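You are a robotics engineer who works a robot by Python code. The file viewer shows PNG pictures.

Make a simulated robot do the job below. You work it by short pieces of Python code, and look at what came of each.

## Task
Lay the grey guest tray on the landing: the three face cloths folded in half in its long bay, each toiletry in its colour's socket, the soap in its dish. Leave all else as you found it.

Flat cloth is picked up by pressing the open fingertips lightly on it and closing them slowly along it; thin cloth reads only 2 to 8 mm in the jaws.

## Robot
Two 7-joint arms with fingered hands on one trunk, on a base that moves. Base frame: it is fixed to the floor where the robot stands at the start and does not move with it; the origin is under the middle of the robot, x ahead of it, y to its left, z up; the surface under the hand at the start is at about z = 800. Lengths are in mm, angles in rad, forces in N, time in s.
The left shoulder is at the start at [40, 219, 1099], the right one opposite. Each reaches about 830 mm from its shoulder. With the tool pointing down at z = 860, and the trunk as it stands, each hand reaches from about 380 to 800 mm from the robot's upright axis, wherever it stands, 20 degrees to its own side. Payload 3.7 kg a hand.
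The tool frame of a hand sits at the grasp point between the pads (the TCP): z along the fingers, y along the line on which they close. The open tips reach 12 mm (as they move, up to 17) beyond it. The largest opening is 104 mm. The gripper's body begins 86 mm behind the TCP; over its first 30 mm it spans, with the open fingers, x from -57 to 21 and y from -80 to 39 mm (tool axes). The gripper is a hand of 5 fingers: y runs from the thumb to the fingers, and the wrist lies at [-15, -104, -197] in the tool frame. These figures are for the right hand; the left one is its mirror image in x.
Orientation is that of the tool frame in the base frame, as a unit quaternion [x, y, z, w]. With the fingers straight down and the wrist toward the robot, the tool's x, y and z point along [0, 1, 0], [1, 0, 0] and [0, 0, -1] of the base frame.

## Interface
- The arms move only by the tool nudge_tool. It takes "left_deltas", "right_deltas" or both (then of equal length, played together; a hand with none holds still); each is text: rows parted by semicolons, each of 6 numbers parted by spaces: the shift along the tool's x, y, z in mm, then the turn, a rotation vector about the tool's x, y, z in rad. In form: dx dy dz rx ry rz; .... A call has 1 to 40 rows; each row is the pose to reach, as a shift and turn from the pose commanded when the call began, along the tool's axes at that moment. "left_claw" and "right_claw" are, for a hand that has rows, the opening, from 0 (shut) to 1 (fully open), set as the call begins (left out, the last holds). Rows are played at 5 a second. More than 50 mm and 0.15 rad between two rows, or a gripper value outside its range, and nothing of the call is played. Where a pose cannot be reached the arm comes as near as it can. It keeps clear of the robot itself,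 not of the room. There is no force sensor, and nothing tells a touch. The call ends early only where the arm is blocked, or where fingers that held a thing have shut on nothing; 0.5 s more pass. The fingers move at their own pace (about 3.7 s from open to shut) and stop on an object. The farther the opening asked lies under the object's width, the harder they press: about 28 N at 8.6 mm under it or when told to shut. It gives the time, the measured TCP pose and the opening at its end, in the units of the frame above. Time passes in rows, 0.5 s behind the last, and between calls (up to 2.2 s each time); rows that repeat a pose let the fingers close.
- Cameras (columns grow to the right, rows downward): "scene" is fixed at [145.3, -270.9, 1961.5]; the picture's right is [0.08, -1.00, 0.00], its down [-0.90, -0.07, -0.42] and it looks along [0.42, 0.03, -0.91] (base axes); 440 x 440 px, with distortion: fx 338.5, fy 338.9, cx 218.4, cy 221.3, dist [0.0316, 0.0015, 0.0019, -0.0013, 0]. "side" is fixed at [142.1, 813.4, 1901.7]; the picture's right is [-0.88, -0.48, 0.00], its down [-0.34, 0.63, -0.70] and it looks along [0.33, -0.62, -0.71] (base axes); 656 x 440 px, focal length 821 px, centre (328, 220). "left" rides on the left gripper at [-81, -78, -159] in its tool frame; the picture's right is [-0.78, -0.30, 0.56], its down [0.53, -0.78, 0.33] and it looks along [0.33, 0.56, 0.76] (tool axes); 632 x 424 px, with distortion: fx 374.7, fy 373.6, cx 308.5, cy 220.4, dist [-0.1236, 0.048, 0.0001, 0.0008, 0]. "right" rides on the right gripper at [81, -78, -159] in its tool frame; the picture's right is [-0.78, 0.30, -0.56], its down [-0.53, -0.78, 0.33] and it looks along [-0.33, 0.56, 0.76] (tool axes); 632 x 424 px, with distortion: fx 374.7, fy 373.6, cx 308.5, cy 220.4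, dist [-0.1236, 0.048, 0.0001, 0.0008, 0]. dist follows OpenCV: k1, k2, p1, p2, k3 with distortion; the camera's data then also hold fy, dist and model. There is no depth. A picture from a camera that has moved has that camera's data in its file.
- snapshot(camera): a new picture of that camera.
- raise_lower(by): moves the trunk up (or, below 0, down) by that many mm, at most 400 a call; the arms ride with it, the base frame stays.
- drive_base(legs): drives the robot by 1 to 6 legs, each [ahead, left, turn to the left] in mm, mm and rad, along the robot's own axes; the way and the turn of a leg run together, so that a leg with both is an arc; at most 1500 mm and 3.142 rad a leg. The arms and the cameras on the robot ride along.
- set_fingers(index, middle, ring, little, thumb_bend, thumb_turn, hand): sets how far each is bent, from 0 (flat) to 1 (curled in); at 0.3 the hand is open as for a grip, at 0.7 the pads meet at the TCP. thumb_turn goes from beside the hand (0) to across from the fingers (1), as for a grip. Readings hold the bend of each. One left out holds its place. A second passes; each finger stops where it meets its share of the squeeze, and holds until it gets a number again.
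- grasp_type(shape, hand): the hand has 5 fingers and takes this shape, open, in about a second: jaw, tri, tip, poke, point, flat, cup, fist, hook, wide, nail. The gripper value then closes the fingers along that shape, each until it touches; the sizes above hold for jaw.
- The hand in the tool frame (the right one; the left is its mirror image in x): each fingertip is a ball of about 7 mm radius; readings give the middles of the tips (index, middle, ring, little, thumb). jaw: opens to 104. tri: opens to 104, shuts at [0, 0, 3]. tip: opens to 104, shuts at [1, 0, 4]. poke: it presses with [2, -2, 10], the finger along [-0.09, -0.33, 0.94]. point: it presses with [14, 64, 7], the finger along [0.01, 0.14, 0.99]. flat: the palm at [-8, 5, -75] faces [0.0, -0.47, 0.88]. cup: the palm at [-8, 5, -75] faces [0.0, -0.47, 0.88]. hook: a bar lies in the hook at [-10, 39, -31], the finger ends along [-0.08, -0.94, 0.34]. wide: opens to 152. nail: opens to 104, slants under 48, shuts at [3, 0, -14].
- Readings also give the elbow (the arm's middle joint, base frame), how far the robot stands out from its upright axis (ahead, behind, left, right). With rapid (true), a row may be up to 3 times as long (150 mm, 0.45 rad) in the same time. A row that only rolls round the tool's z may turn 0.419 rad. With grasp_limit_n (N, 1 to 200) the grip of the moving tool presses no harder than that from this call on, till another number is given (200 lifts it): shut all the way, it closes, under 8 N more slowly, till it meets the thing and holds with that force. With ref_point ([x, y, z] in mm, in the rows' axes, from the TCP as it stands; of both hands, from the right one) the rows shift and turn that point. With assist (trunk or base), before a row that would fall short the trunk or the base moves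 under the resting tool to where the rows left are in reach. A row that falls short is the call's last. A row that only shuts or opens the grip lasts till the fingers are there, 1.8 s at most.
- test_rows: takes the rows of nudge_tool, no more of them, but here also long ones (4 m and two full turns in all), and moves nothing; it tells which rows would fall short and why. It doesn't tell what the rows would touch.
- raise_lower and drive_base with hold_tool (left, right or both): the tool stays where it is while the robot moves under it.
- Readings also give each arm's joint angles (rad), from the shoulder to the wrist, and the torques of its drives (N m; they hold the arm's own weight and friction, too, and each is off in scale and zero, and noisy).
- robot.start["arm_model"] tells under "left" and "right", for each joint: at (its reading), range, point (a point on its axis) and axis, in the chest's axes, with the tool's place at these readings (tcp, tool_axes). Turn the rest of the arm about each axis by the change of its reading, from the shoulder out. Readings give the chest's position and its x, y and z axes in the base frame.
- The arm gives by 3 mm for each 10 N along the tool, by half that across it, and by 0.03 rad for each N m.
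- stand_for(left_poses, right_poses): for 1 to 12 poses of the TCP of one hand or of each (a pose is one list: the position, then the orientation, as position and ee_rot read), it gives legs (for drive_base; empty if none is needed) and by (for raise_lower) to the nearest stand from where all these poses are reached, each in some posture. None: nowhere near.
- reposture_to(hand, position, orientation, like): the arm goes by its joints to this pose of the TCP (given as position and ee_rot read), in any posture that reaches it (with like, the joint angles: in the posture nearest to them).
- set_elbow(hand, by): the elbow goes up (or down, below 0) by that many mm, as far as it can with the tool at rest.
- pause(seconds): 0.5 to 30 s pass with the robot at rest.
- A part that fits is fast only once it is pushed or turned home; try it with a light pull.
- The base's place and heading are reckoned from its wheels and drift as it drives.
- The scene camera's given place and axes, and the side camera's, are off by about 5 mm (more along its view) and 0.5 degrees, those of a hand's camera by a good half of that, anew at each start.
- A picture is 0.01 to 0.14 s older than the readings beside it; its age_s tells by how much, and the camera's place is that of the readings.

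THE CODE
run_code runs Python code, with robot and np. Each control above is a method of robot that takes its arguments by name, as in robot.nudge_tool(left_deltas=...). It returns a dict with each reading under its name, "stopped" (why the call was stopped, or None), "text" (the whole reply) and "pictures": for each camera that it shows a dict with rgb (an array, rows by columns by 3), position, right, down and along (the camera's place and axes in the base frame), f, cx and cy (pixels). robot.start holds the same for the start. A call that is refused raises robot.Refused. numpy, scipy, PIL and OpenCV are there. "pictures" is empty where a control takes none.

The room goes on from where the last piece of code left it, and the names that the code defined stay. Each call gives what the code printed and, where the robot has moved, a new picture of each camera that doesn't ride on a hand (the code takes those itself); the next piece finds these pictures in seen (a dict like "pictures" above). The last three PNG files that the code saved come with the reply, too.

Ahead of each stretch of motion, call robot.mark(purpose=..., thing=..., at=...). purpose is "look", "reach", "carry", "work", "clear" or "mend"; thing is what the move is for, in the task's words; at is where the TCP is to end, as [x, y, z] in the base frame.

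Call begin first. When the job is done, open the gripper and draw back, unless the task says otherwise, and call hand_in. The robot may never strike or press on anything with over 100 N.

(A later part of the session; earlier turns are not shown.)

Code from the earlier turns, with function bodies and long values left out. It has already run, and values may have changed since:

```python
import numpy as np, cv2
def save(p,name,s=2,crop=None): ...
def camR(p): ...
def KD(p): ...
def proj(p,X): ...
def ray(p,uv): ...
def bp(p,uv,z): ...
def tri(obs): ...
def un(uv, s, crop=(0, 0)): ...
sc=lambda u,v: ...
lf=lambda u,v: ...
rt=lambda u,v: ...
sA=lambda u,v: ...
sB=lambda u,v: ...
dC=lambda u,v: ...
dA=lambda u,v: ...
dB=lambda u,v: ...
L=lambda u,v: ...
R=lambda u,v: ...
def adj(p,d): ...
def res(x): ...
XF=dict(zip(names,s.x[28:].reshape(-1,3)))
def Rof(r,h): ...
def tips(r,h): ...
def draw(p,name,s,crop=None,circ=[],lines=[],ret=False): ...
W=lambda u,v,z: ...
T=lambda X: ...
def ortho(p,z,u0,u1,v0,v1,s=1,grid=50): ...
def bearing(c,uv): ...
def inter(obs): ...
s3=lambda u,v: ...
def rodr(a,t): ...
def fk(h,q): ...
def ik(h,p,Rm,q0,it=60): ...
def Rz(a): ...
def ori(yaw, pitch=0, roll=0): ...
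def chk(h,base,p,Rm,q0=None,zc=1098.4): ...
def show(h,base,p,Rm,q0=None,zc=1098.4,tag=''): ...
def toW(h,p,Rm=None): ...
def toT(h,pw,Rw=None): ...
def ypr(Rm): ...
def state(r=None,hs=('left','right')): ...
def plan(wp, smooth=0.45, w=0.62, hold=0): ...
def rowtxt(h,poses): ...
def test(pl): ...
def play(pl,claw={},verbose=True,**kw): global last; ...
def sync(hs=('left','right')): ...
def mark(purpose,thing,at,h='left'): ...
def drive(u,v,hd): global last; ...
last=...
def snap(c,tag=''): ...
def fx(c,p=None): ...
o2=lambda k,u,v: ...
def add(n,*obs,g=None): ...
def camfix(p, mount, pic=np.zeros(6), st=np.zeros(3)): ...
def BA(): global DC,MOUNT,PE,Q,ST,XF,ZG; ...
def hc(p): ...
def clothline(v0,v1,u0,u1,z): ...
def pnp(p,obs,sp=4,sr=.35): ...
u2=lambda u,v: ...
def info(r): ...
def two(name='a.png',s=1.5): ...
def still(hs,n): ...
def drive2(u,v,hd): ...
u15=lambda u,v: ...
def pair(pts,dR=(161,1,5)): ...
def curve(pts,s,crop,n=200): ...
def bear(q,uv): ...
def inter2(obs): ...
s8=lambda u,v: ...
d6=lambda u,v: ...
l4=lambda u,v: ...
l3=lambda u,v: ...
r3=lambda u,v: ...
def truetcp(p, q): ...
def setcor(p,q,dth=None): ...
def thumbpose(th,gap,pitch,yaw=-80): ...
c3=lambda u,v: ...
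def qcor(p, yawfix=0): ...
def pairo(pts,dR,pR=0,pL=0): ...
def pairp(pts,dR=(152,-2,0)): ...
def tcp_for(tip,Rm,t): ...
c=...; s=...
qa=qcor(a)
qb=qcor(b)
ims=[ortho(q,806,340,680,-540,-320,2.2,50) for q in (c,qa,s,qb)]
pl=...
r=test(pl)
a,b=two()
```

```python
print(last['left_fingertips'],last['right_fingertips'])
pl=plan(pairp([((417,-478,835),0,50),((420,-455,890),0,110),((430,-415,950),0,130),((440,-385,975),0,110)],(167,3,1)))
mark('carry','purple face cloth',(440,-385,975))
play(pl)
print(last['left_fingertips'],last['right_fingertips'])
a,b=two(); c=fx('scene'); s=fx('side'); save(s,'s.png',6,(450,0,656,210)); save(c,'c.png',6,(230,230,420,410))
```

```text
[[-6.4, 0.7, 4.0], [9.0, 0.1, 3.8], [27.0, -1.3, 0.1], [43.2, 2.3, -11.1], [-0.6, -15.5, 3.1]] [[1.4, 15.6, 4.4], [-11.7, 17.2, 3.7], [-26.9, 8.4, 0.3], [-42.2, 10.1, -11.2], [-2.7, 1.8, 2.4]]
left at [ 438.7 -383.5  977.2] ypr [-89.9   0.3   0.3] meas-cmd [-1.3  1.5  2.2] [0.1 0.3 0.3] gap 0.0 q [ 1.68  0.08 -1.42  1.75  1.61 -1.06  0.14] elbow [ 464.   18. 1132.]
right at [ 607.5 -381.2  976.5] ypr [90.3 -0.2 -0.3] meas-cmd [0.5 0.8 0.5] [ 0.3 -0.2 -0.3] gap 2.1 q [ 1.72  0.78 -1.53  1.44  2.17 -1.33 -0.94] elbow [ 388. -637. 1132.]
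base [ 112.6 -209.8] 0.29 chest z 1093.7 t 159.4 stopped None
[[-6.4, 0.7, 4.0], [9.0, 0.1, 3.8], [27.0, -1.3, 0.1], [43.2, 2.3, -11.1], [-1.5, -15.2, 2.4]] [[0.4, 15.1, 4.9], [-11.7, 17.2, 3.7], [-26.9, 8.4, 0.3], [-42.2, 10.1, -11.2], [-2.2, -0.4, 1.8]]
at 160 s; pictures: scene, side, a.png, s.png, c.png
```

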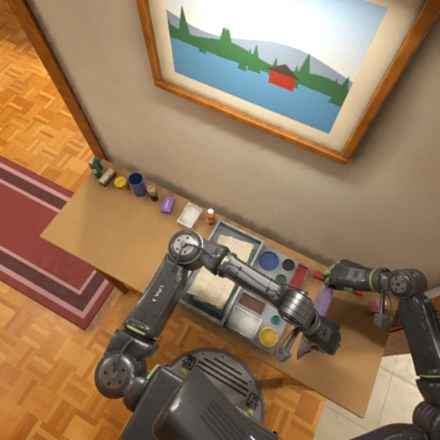

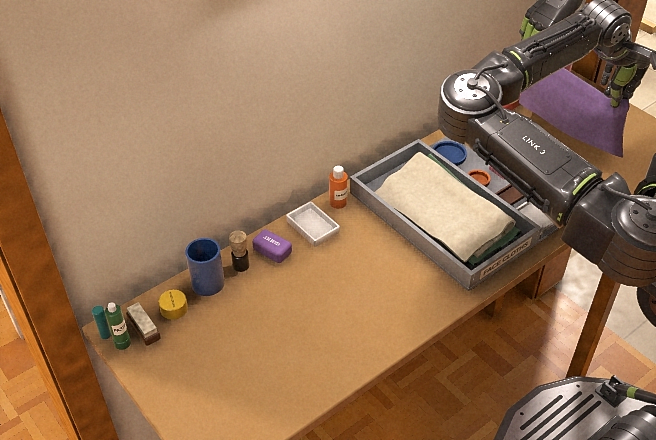

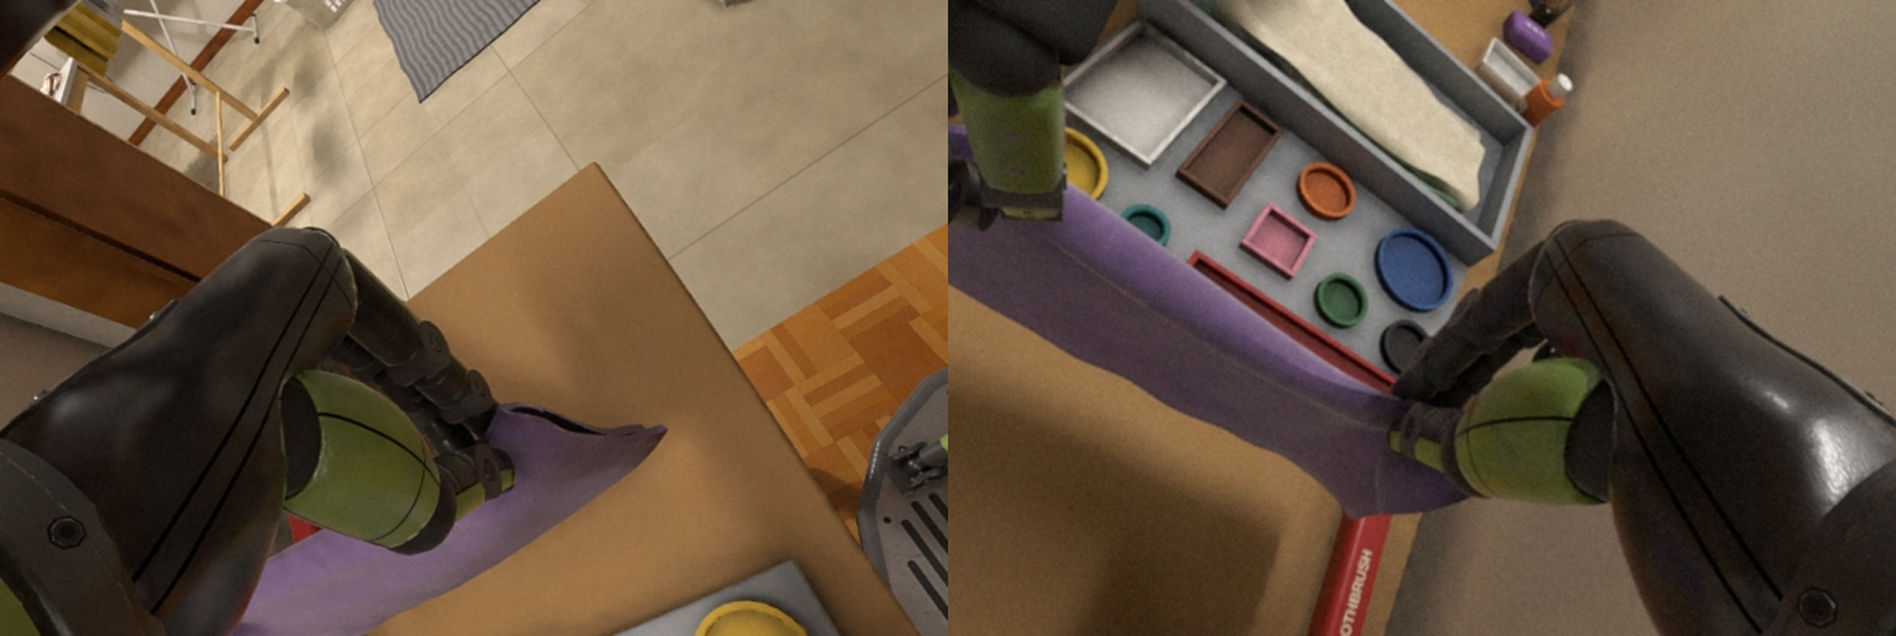

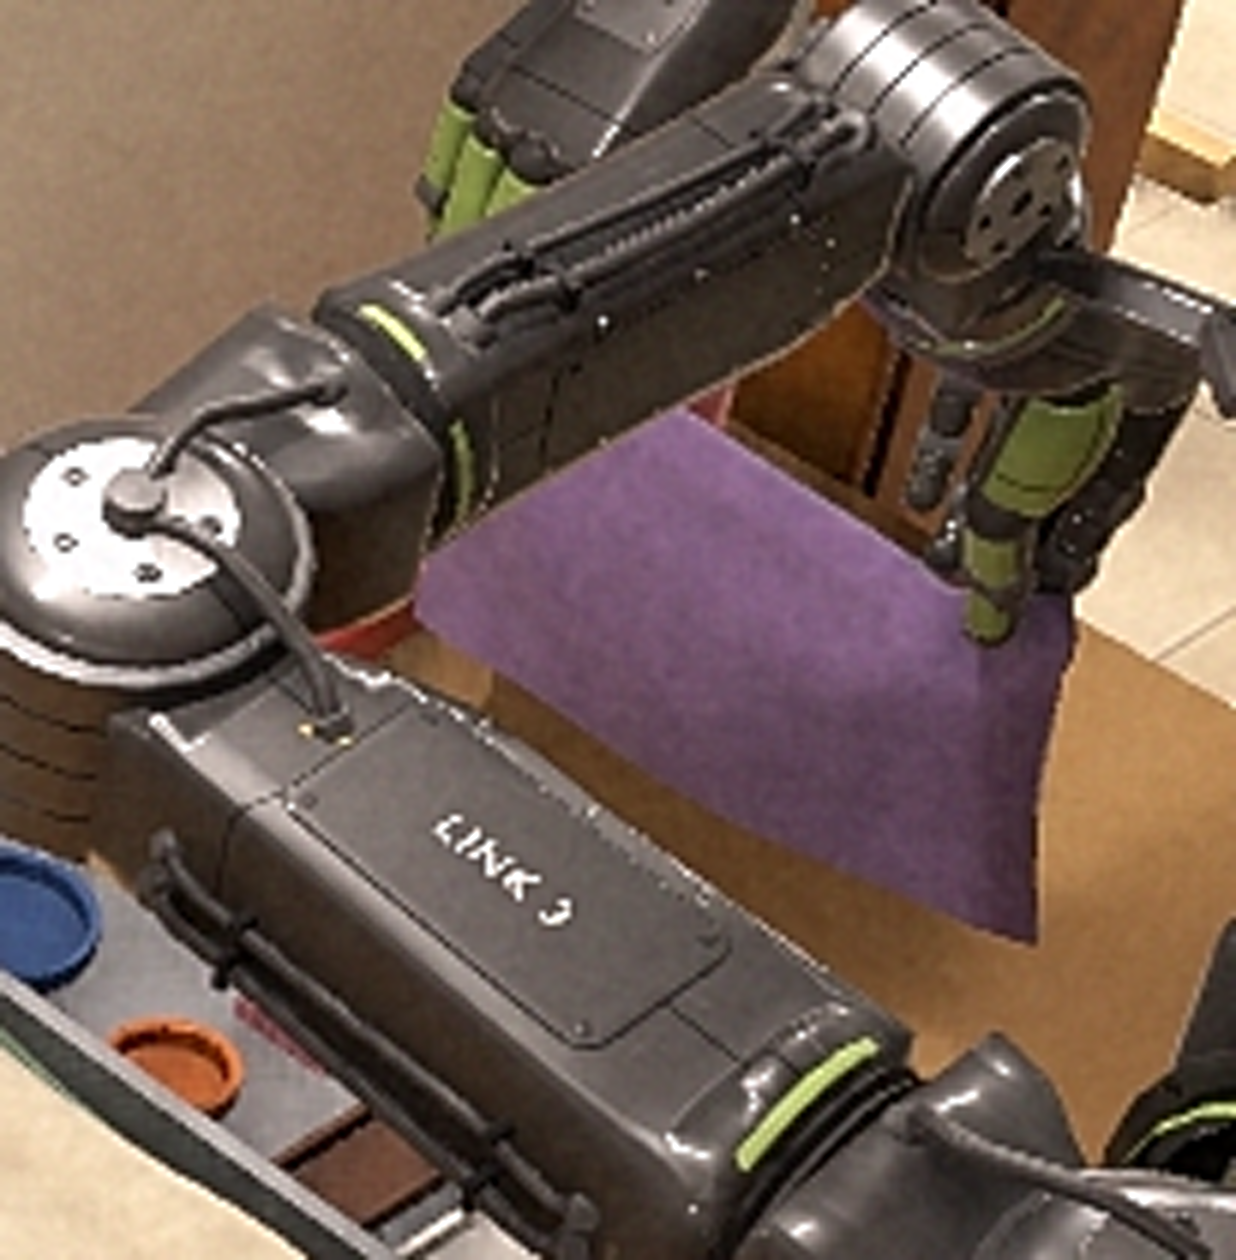

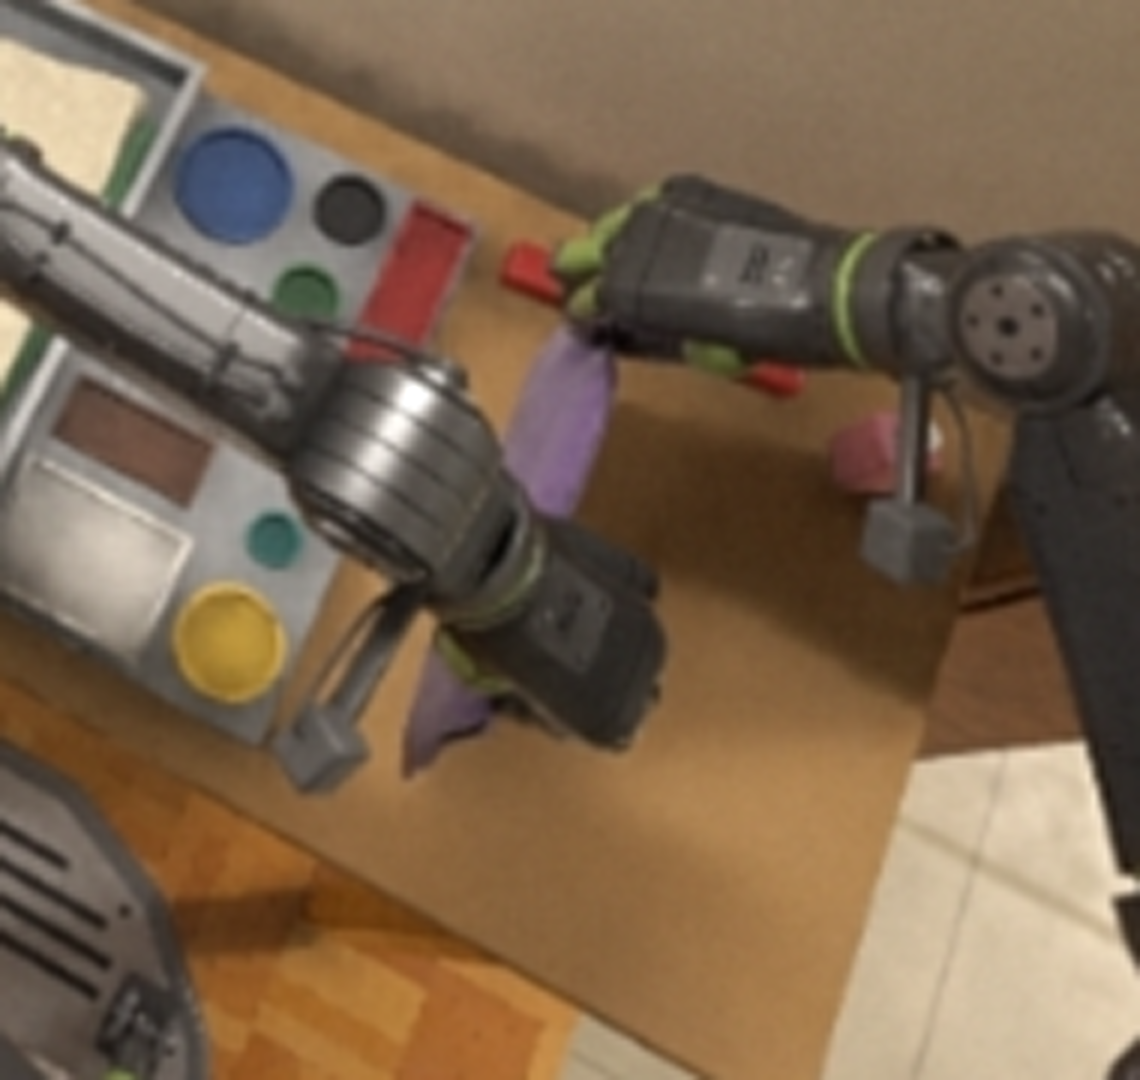

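```python
qa=qcor(a);qb=qcor(b);cs=(450,0,656,210);cc=(230,230,420,410)
print('near',T(tri([(qa,un((667,429),1.5)),(s,un((1035,945),6,cs)),(c,un((405,778),6,cc))])[0]).round())
print('far',T(tri([(qb,u15(1352,516)),(s,un((415,615),6,cs))])[0]).round(),tri([(qb,u15(1352,516)),(s,un((415,615),6,cs))])[1])
print('near fold',T(tri([(qa,un((505,405),1.5)),(s,un((1070,595),6,cs))])[0]).round())
save(b,'b1.png',4,(200,200,420,424))
pl=plan(pairp([((448,-250,1000),5,200),((455,-50,1000),18,220),((455,50,990),25,150),((455,68,965),25,90)],(167,3,1)))
r=test(pl)
```

```text
near [ 396. -384.  864.]
far [ 658. -382.  844.] [array([-4.6, -0.7]), array([-1.3, -1.3])]
near fold [ 420. -383.  987.]
16 rows: every row is in reach
left fingertips at the last pose, as now bent (base frame): [[438.0, -103.0, 959.0], [454.0, -108.0, 960.0], [470.0, -115.0, 964.0], [481.0, -128.0, 974.0], [448.0, -92.0, 967.0]]
right fingertips at the last pose, as now bent (base frame): [[607.0, -145.0, 972.0], [619.0, -148.0, 974.0], [630.0, -163.0, 974.0], [643.0, -171.0, 985.0], [605.0, -160.0, 968.0]]
at 161 s; pictures: scene, side, b1.png
```

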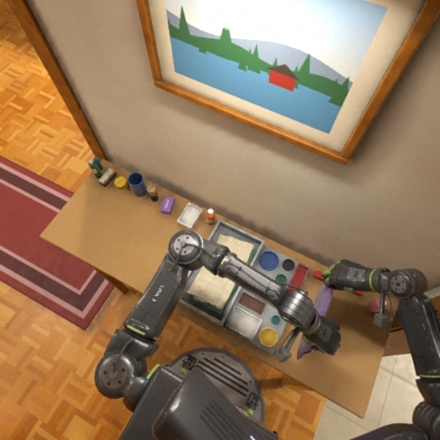

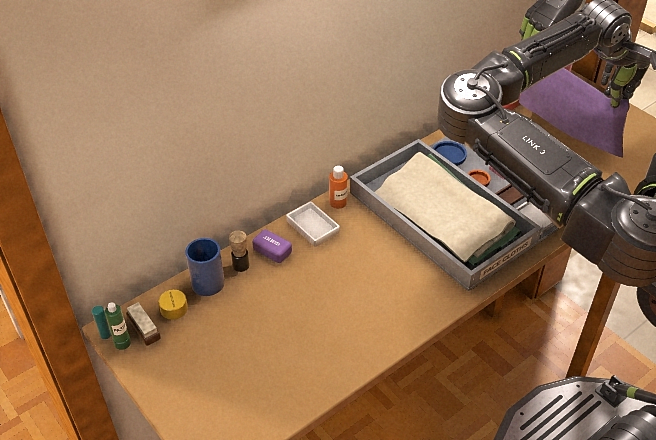

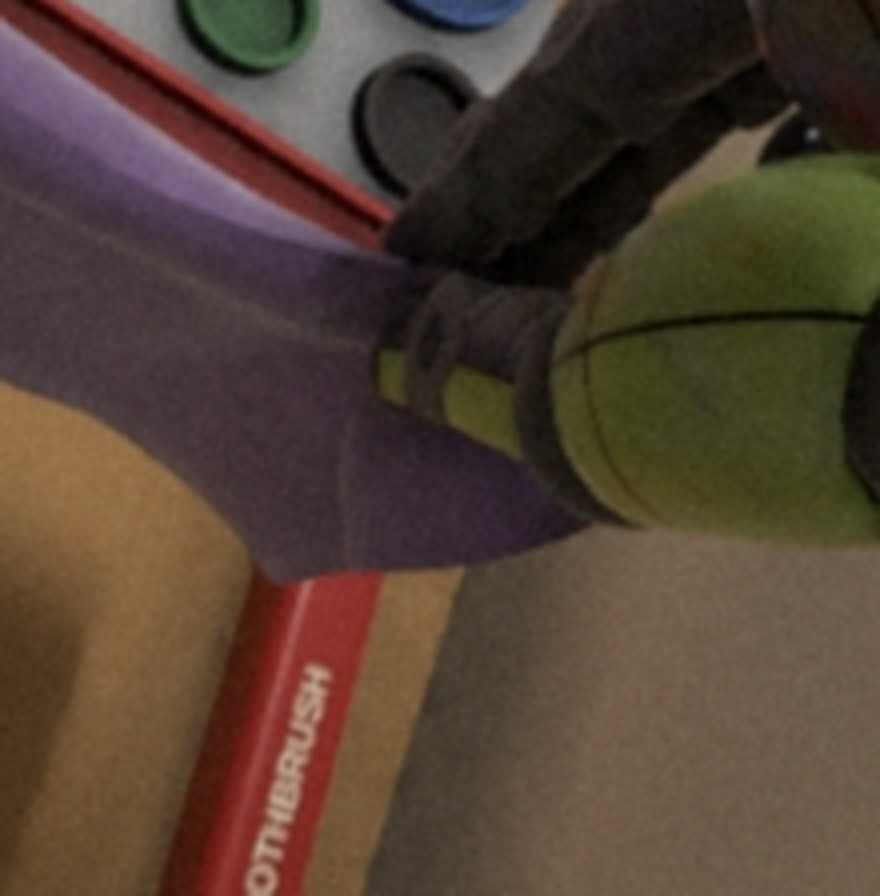

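```python
pl=plan(pairp([((447,-280,1000),5,200),((453,-50,1000),18,230),((453,45,992),25,160),((453,68,968),25,90),((453,66,938),25,70),((453,32,903),25,90),((453,-22,880),25,90),((453,-65,867),27,70),((453,-90,860),30,50)],(167,3,1)),smooth=.4)
r=test(pl)
if 'every row is in reach' in r['text']:
    mark('carry','purple face cloth',(453,-90,860))
    play(pl)
    s=fx('side'); c=fx('scene')
    save(s,'s.png',7,(350,120,550,290)); save(c,'c.png',7,(150,200,300,350))
    a,b=two()
```

```text
29 rows: every row is in reach
left fingertips at the last pose, as now bent (base frame): [[379.0, -249.0, 855.0], [394.0, -255.0, 856.0], [410.0, -262.0, 860.0], [421.0, -276.0, 869.0], [388.0, -239.0, 864.0]]
right fingertips at the last pose, as now bent (base frame): [[548.0, -292.0, 868.0], [561.0, -295.0, 870.0], [571.0, -310.0, 869.0], [583.0, -319.0, 881.0], [547.0, -307.0, 863.0]]
left at [452.  -89.2 861. ] ypr [-89.8 -29.3   0.3] meas-cmd [-1.   0.8  1. ] [0.2 0.7 0.3] gap 0.0 q [ 1.5   0.68 -1.53  2.13  1.53 -1.46 -0.11] elbow [ 406.  196. 1078.]
right at [620.3 -85.4 861.9] ypr [90.7 29.7 -0.4] meas-cmd [0.3 1.6 0.9] [ 0.7 -0.3 -0.4] gap 1.7 q [ 1.25  0.26 -1.38  1.21  2.22 -0.74 -1.13] elbow [ 448. -487.  998.]
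base [ 112.6 -209.8] 0.29 chest z 1093.7 t 168.0 stopped None
at 168 s; pictures: scene, side, s.png, c.png, a.png
```

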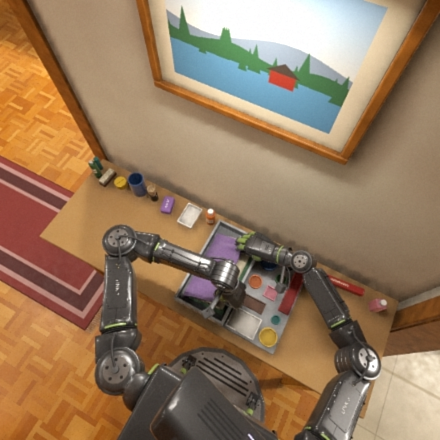

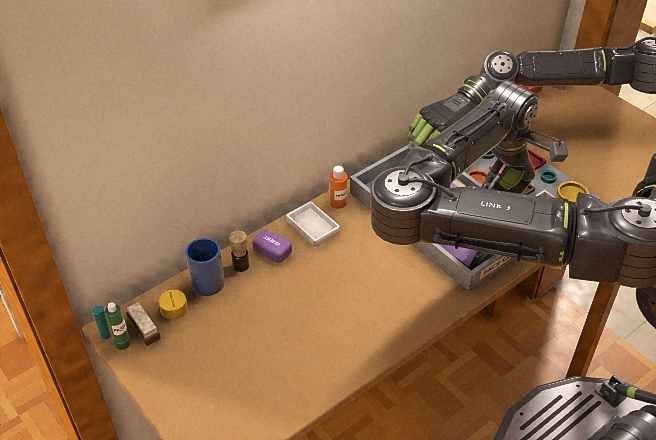

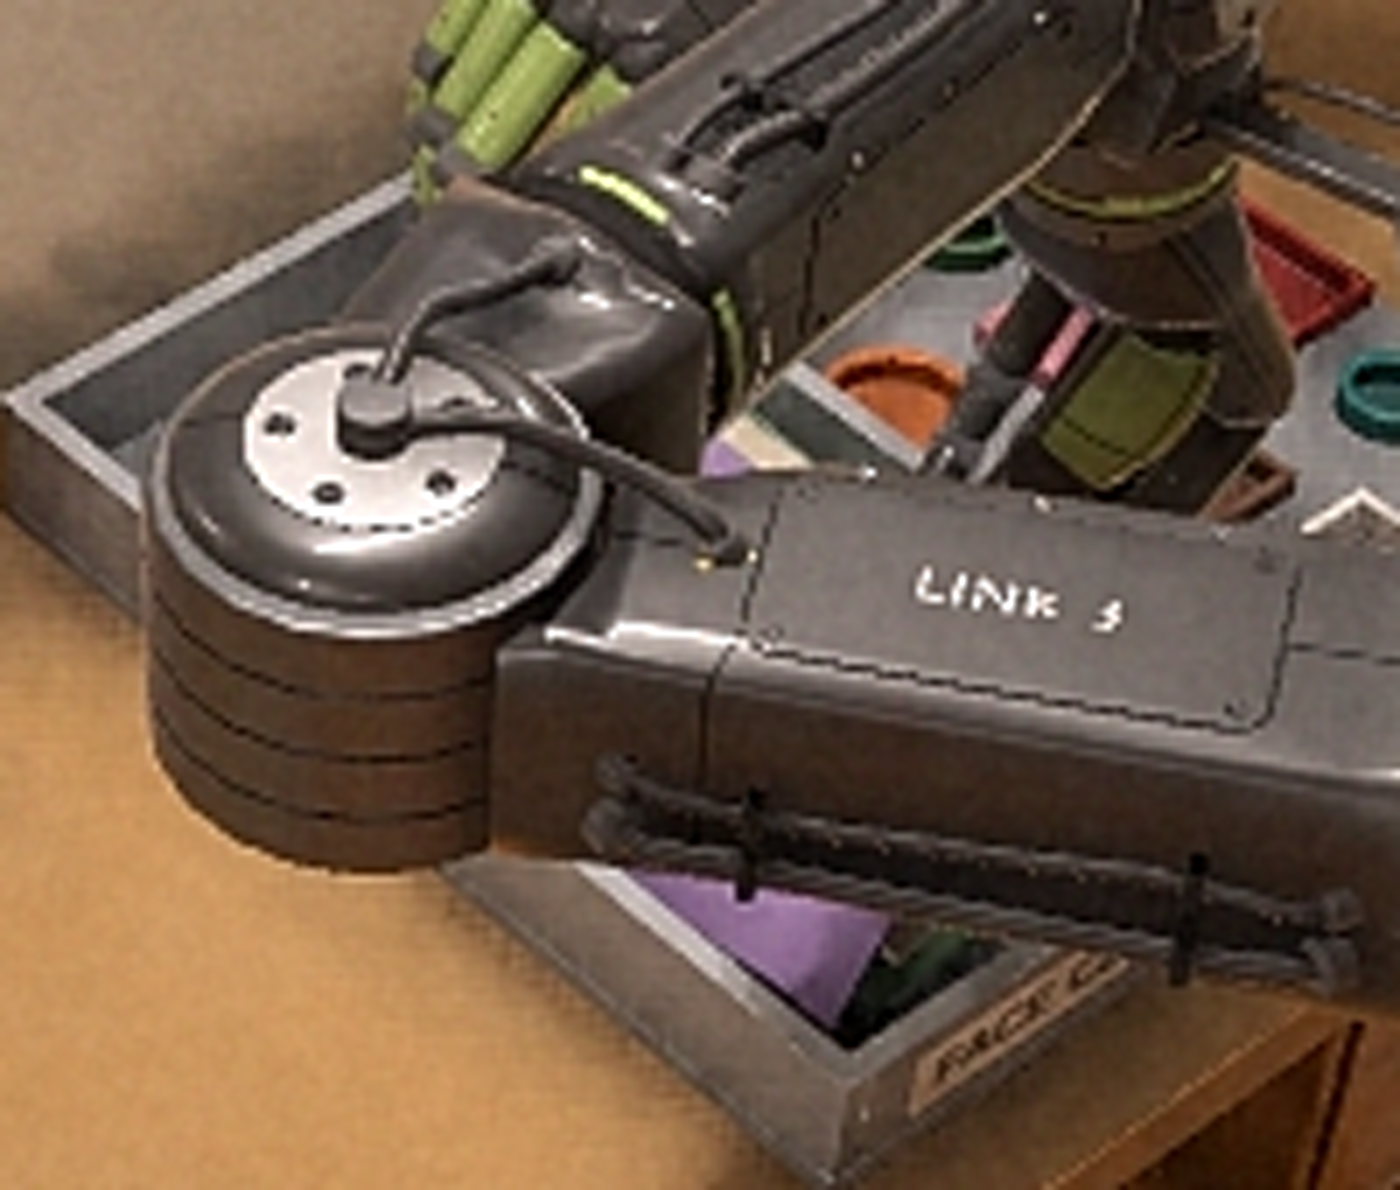

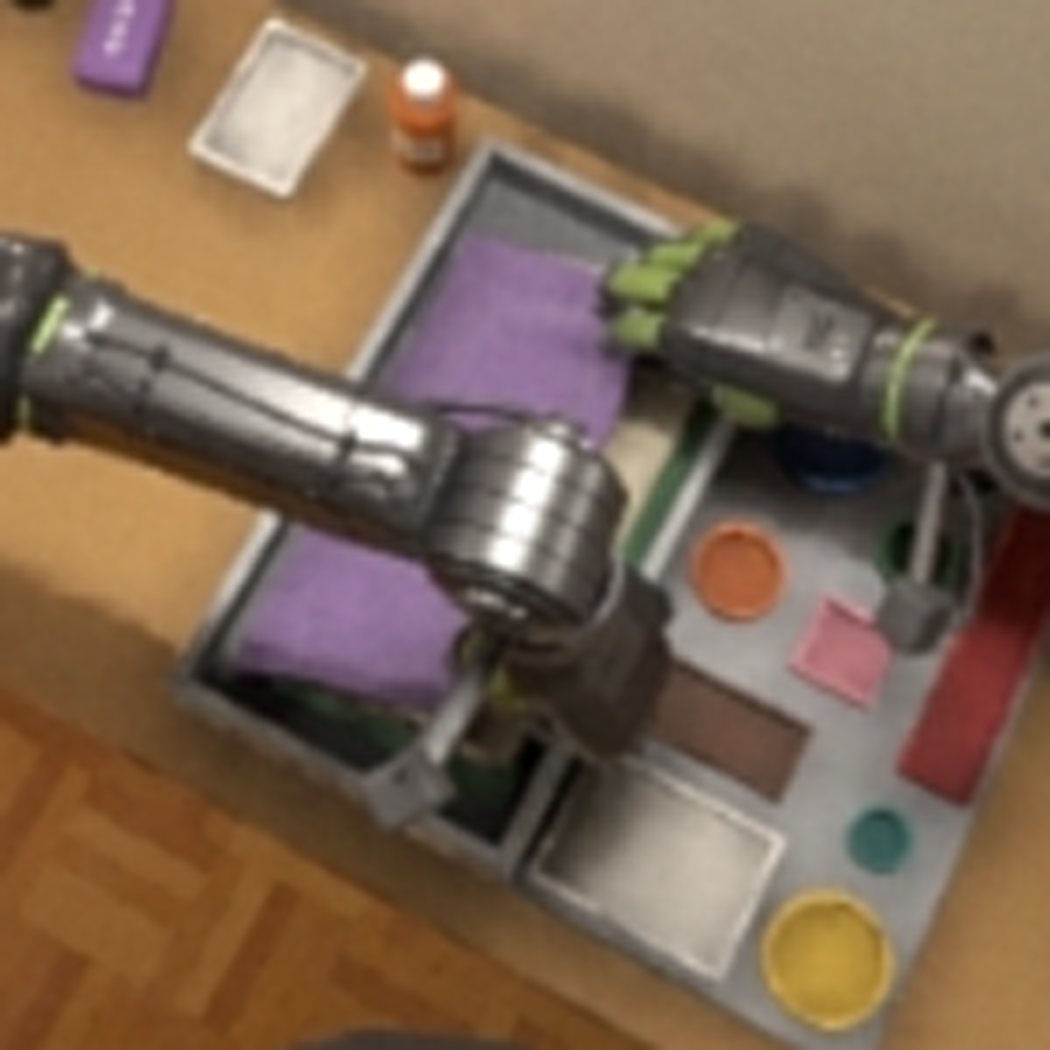

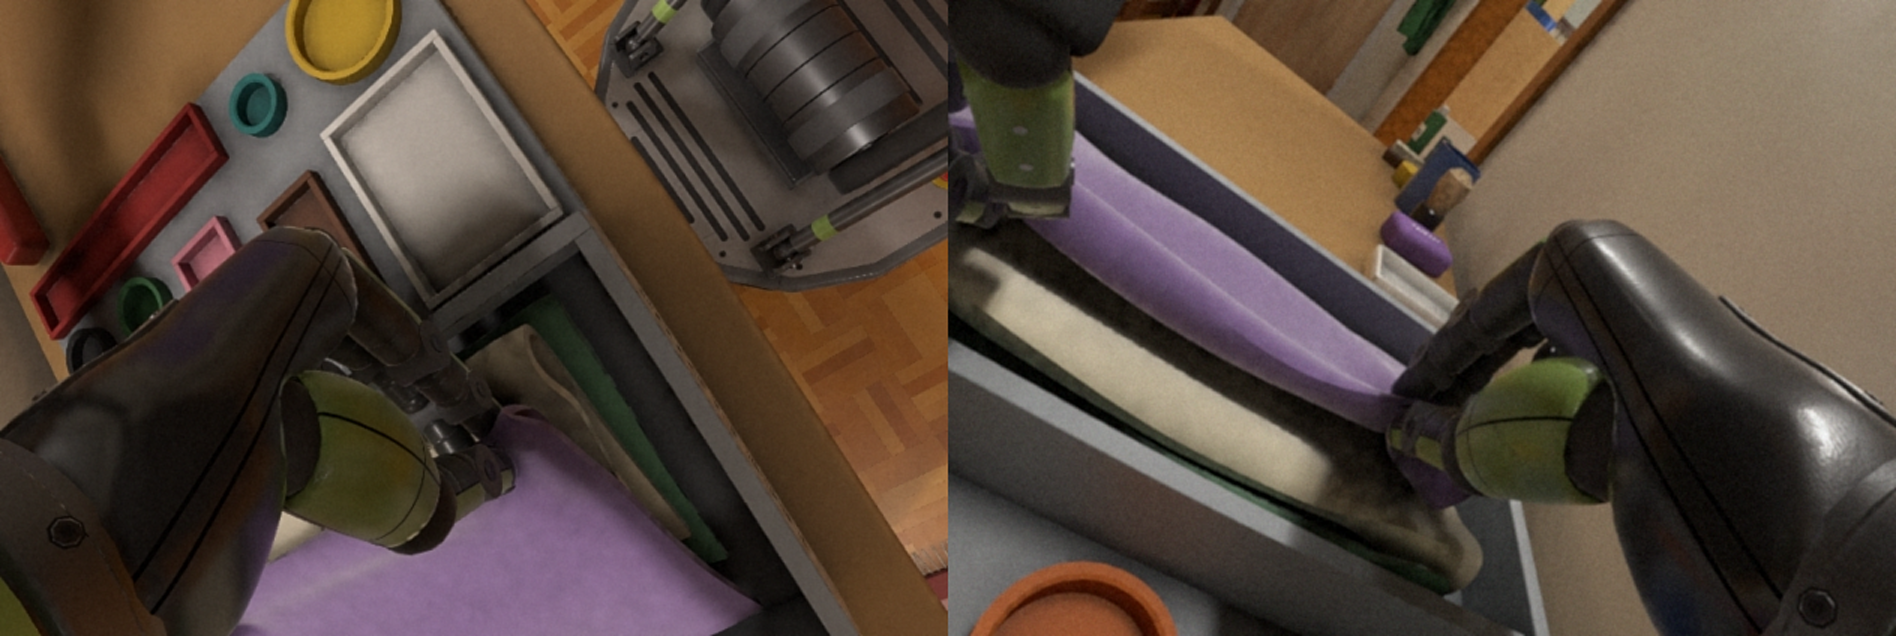

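```python
p2=plan({'left':[((453,-112,880),None,70),((450,-135,925),ori(-90,-15),120),((440,-120,960),ori(-70,0),120),((435,-100,970),ori(-55,5),120)],
         'right':[((620,-109,881),None,70),((625,-190,930),ori(80,22),200),((650,-360,935),ori(30,12),220),((682,-421,890),ori(2,8),130)]},smooth=.35)
r=test(p2)
for yaw in (0,):
    q=last['right_joints'] if 'right_joints' in last else None
print([k for k in last if 'right' in k])
```

```text
18 rows: every row is in reach
left fingertips at the last pose, as now bent (base frame): [[358.0, -257.0, 966.0], [373.0, -252.0, 965.0], [390.0, -247.0, 969.0], [405.0, -246.0, 981.0], [359.0, -241.0, 965.0]]
right fingertips at the last pose, as now bent (base frame): [[496.0, -645.0, 892.0], [492.0, -657.0, 893.0], [478.0, -668.0, 896.0], [473.0, -682.0, 908.0], [480.0, -643.0, 893.0]]
['right_position', 'right_ee_rot', 'right_finger_gap', 'right_shape', 'right_bend', 'right_fingertips', 'right_joint angles', 'right_joint torques', 'right_elbow', "right joints allow a turn about the tool's z of"]
at 168 s; pictures: scene, side
```

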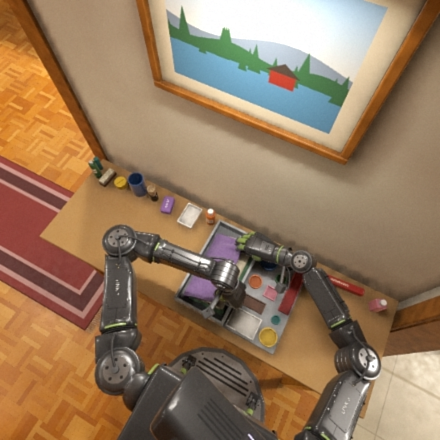

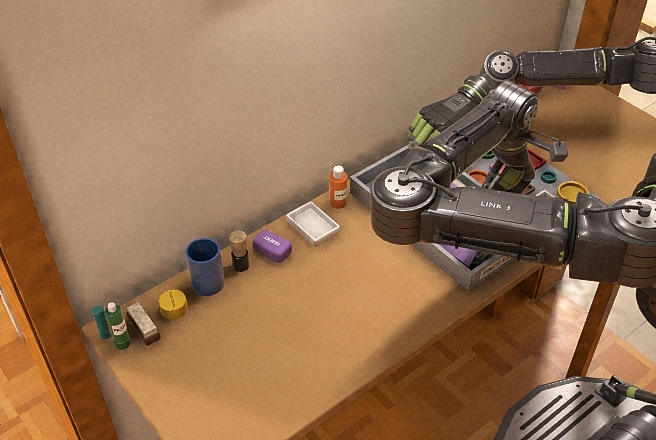

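```python
mark('clear','purple face cloth',(450,-130,925))
pl=still(['left','right'],4)
p1=plan({'left':[((453,-112,880),None,70),((451,-126,915),ori(-90,-24),100)],'right':[((620,-109,881),None,70),((622,-150,912),ori(87,26),130)]},smooth=.25)
play({h:pl[h]+p1[h] for h in pl},{'left':.28,'right':.28},verbose=False)
p2=plan({'left':[((450,-100,960),ori(-80,-10),150),((460,20,975),ori(-60,5),200),((470,110,975),ori(-45,12),130)],
         'right':[((630,-230,932),ori(70,20),200),((652,-365,930),ori(28,12),220),((682,-421,885),ori(2,8),130)]},smooth=.35)
mark('reach','red toothbrush case',(682,-421,885),'right')
play(p2,{'left':.45,'right':.42})
s=fx('side'); c=fx('scene')
save(s,'s.png',7,(350,120,550,290)); save(c,'c.png',7,(150,200,300,350))
b=snap('right'); save(b,'b.png',2.5)
```

```text
left at [469.2 111.8 974.8] ypr [-45.1  12.2  -0.2] meas-cmd [-0.8  1.8 -0.2] [-0.1  0.2 -0.2] gap 45.2 q [ 1.39  1.79 -1.23  2.19  2.05 -0.89 -0.47] elbow [  97.  324. 1109.]
right at [ 684.6 -419.4  887. ] ypr [ 2.4  8.6 -0.2] meas-cmd [2.6 1.6 2. ] [ 0.4  0.6 -0.2] gap 42.8 q [ 1.79  0.84 -1.94  1.82  0.9  -0.93  1.23] elbow [ 375. -650. 1136.]
base [ 112.6 -209.8] 0.29 chest z 1093.2 t 174.7 stopped None
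at 175 s; pictures: scene, side, s.png, c.png, b.png
```

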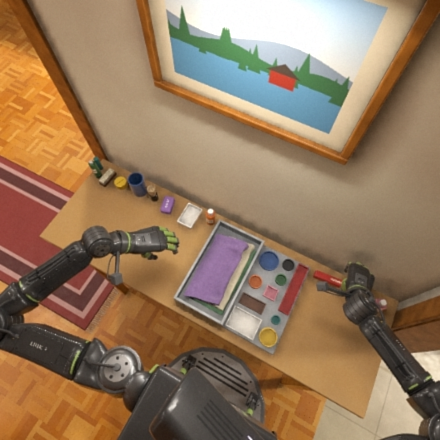

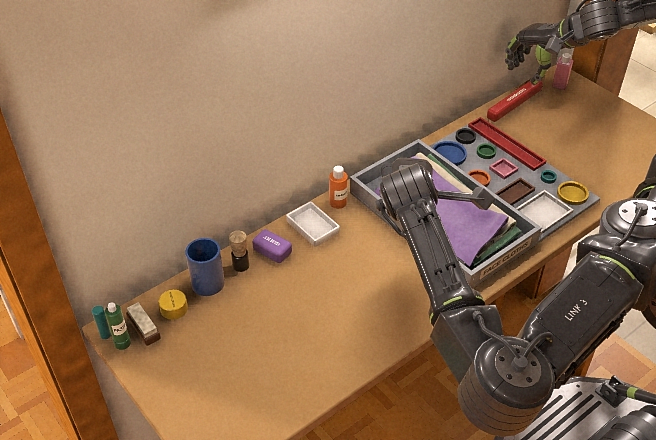

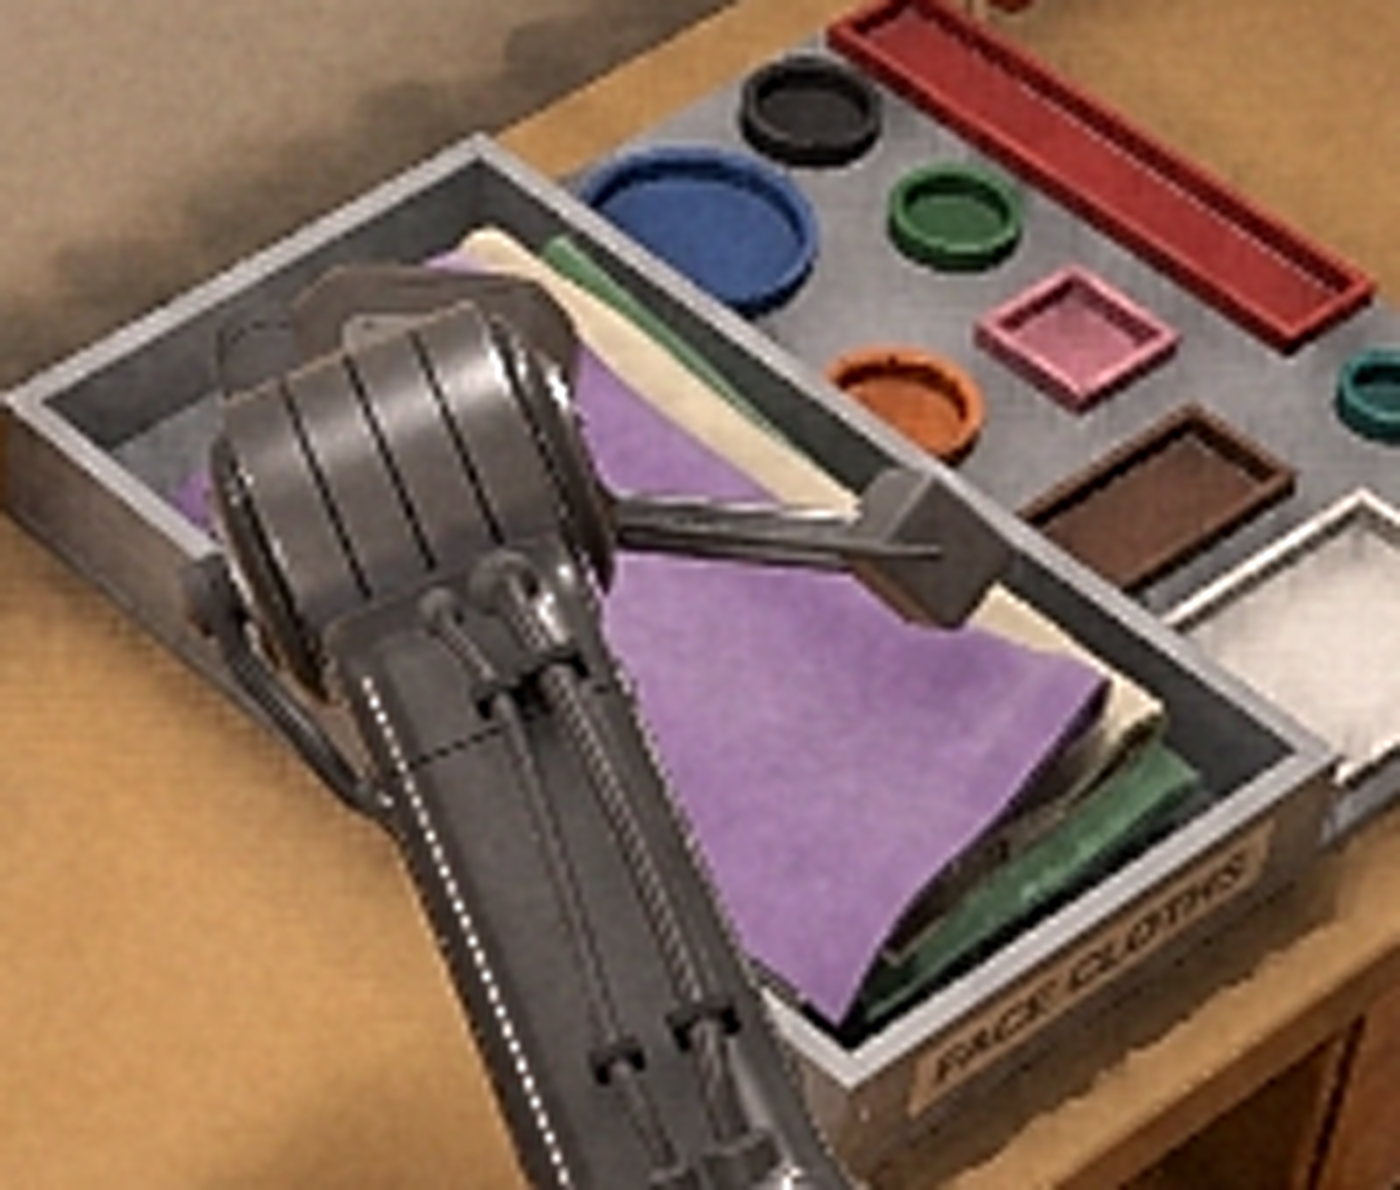

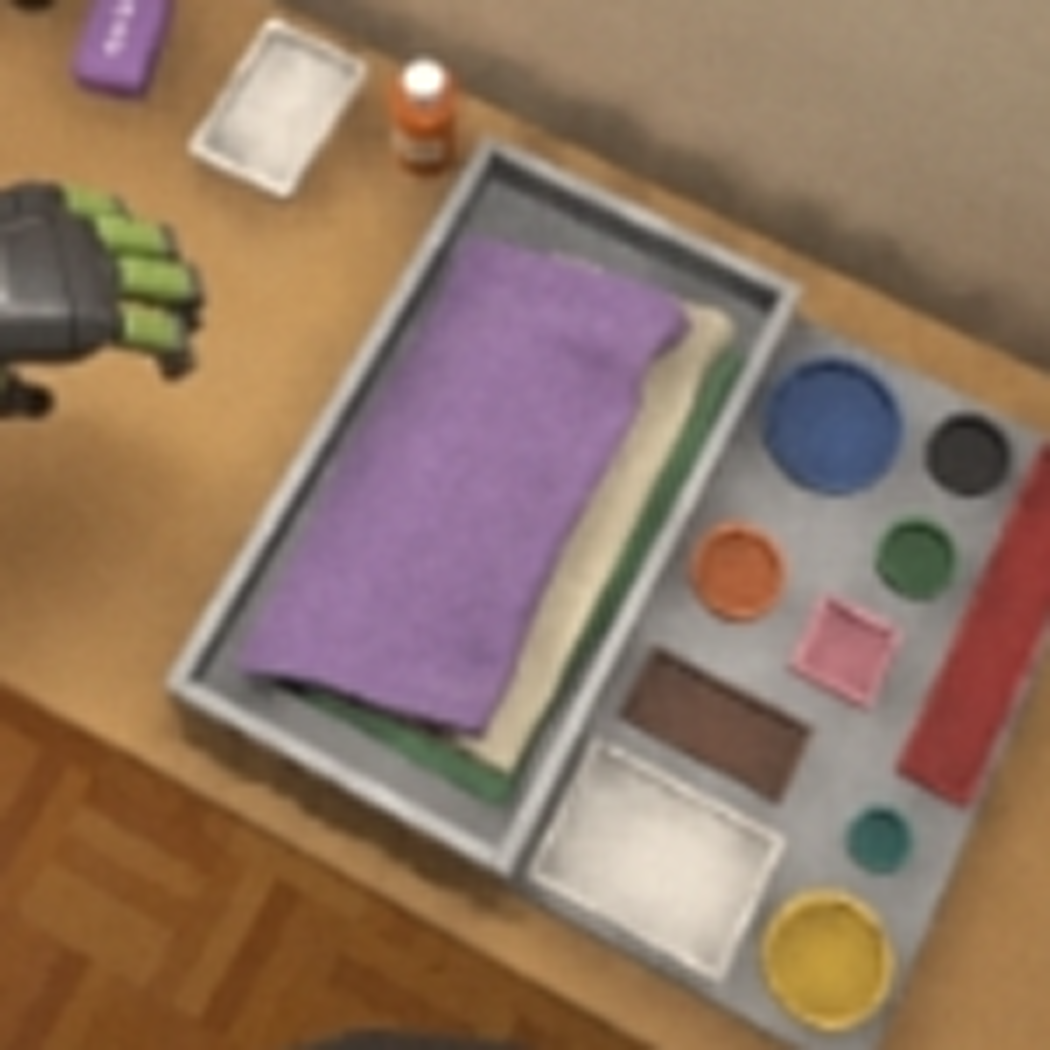

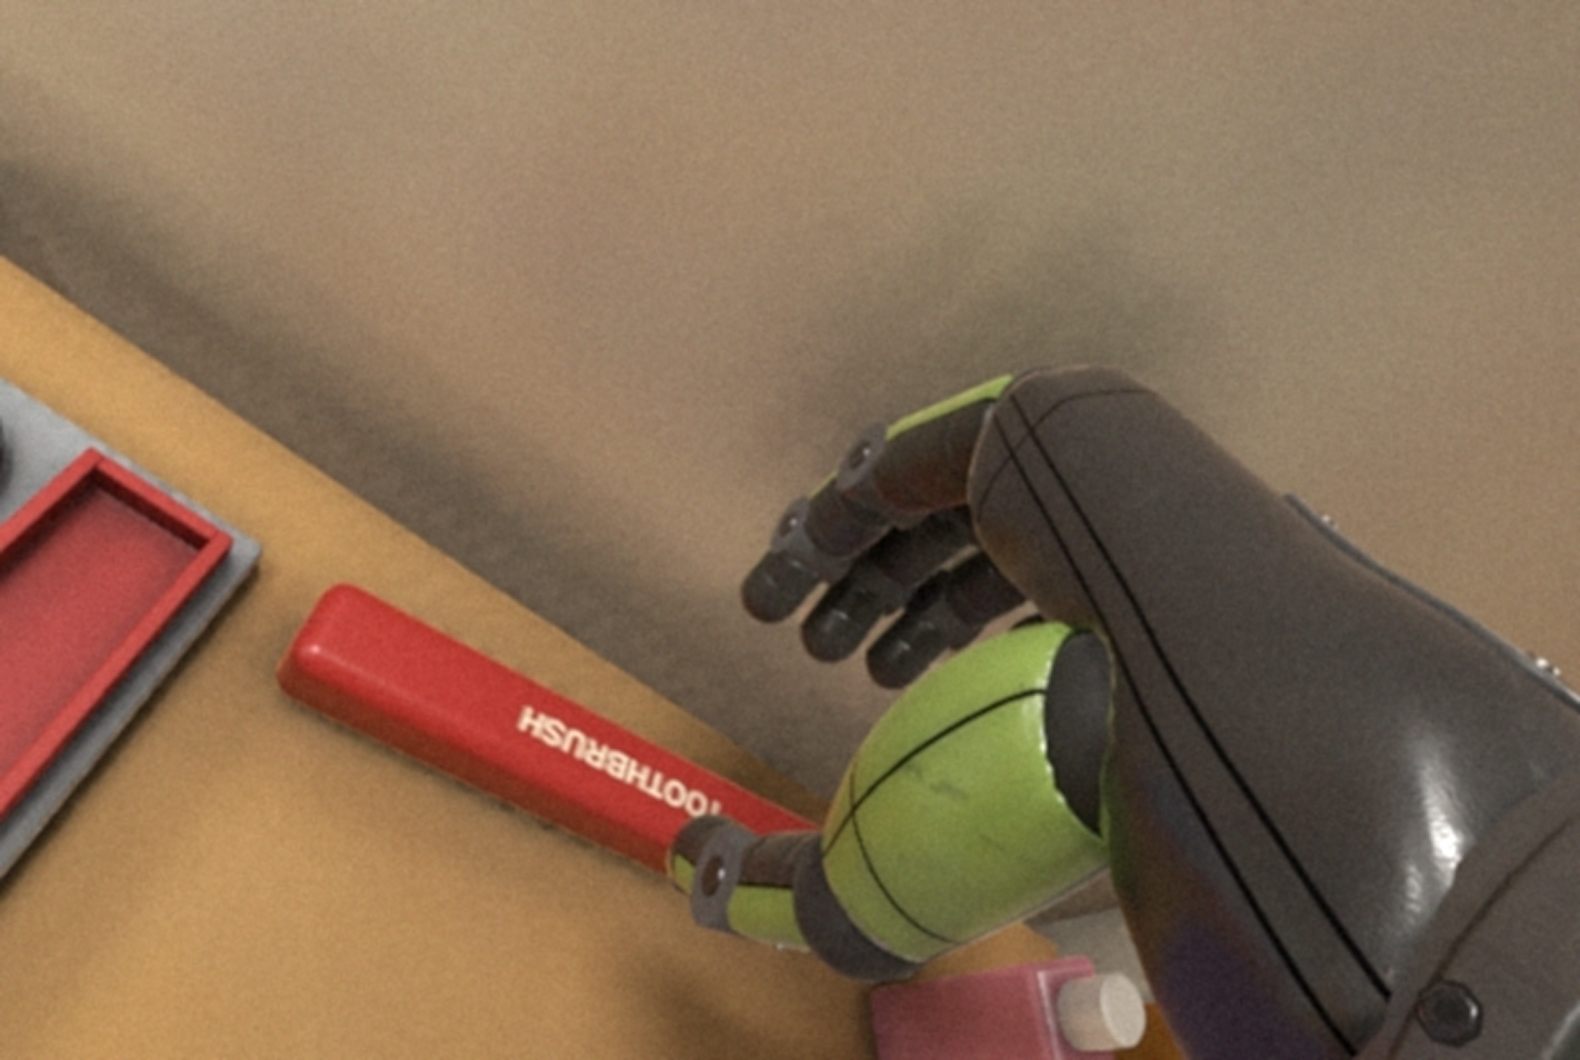

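```python
qb,off=pnp(b,[('srFL',un((93,449),2.5)),('srFR',un((233,540),2.5))],sp=6,sr=.6)
q2=qcor(b)
print(T(qb['position'])-T(q2['position']))
for n in ('srFL','srFR','srNL','srNR'): print(n,T(XF[n]).round(1), (proj(q2,XF[n])+.5)*2.5-.5)
ims=[ortho(q2,z,650,745,-580,-260,4,10) for z in (799,820)]
save(np.vstack(ims),'o.png',1)
save(s,'s.png',10,(460,40,590,135))
```

```text
true - told (table axes) [ -4.7 -13.8   0.9] [-0.15  0.03  0.3 ] res [-0.3  0.1  0.3 -0.1] sd [2.3 1.1 3.4]
[-1.25 -2.62  4.21]
srFL [ 692.4 -273.6  816.1] [ 87.71 450.61]
srFR [ 693.3 -310.3  816.1] [234.48 540.19]
srNL [ 510.9 -273.4  815.9] [-7256.83  4787.64]
srNR [ 511.1 -310.1  817. ] [-2544.96  2989.22]
at 175 s; pictures: o.png, s.png
```

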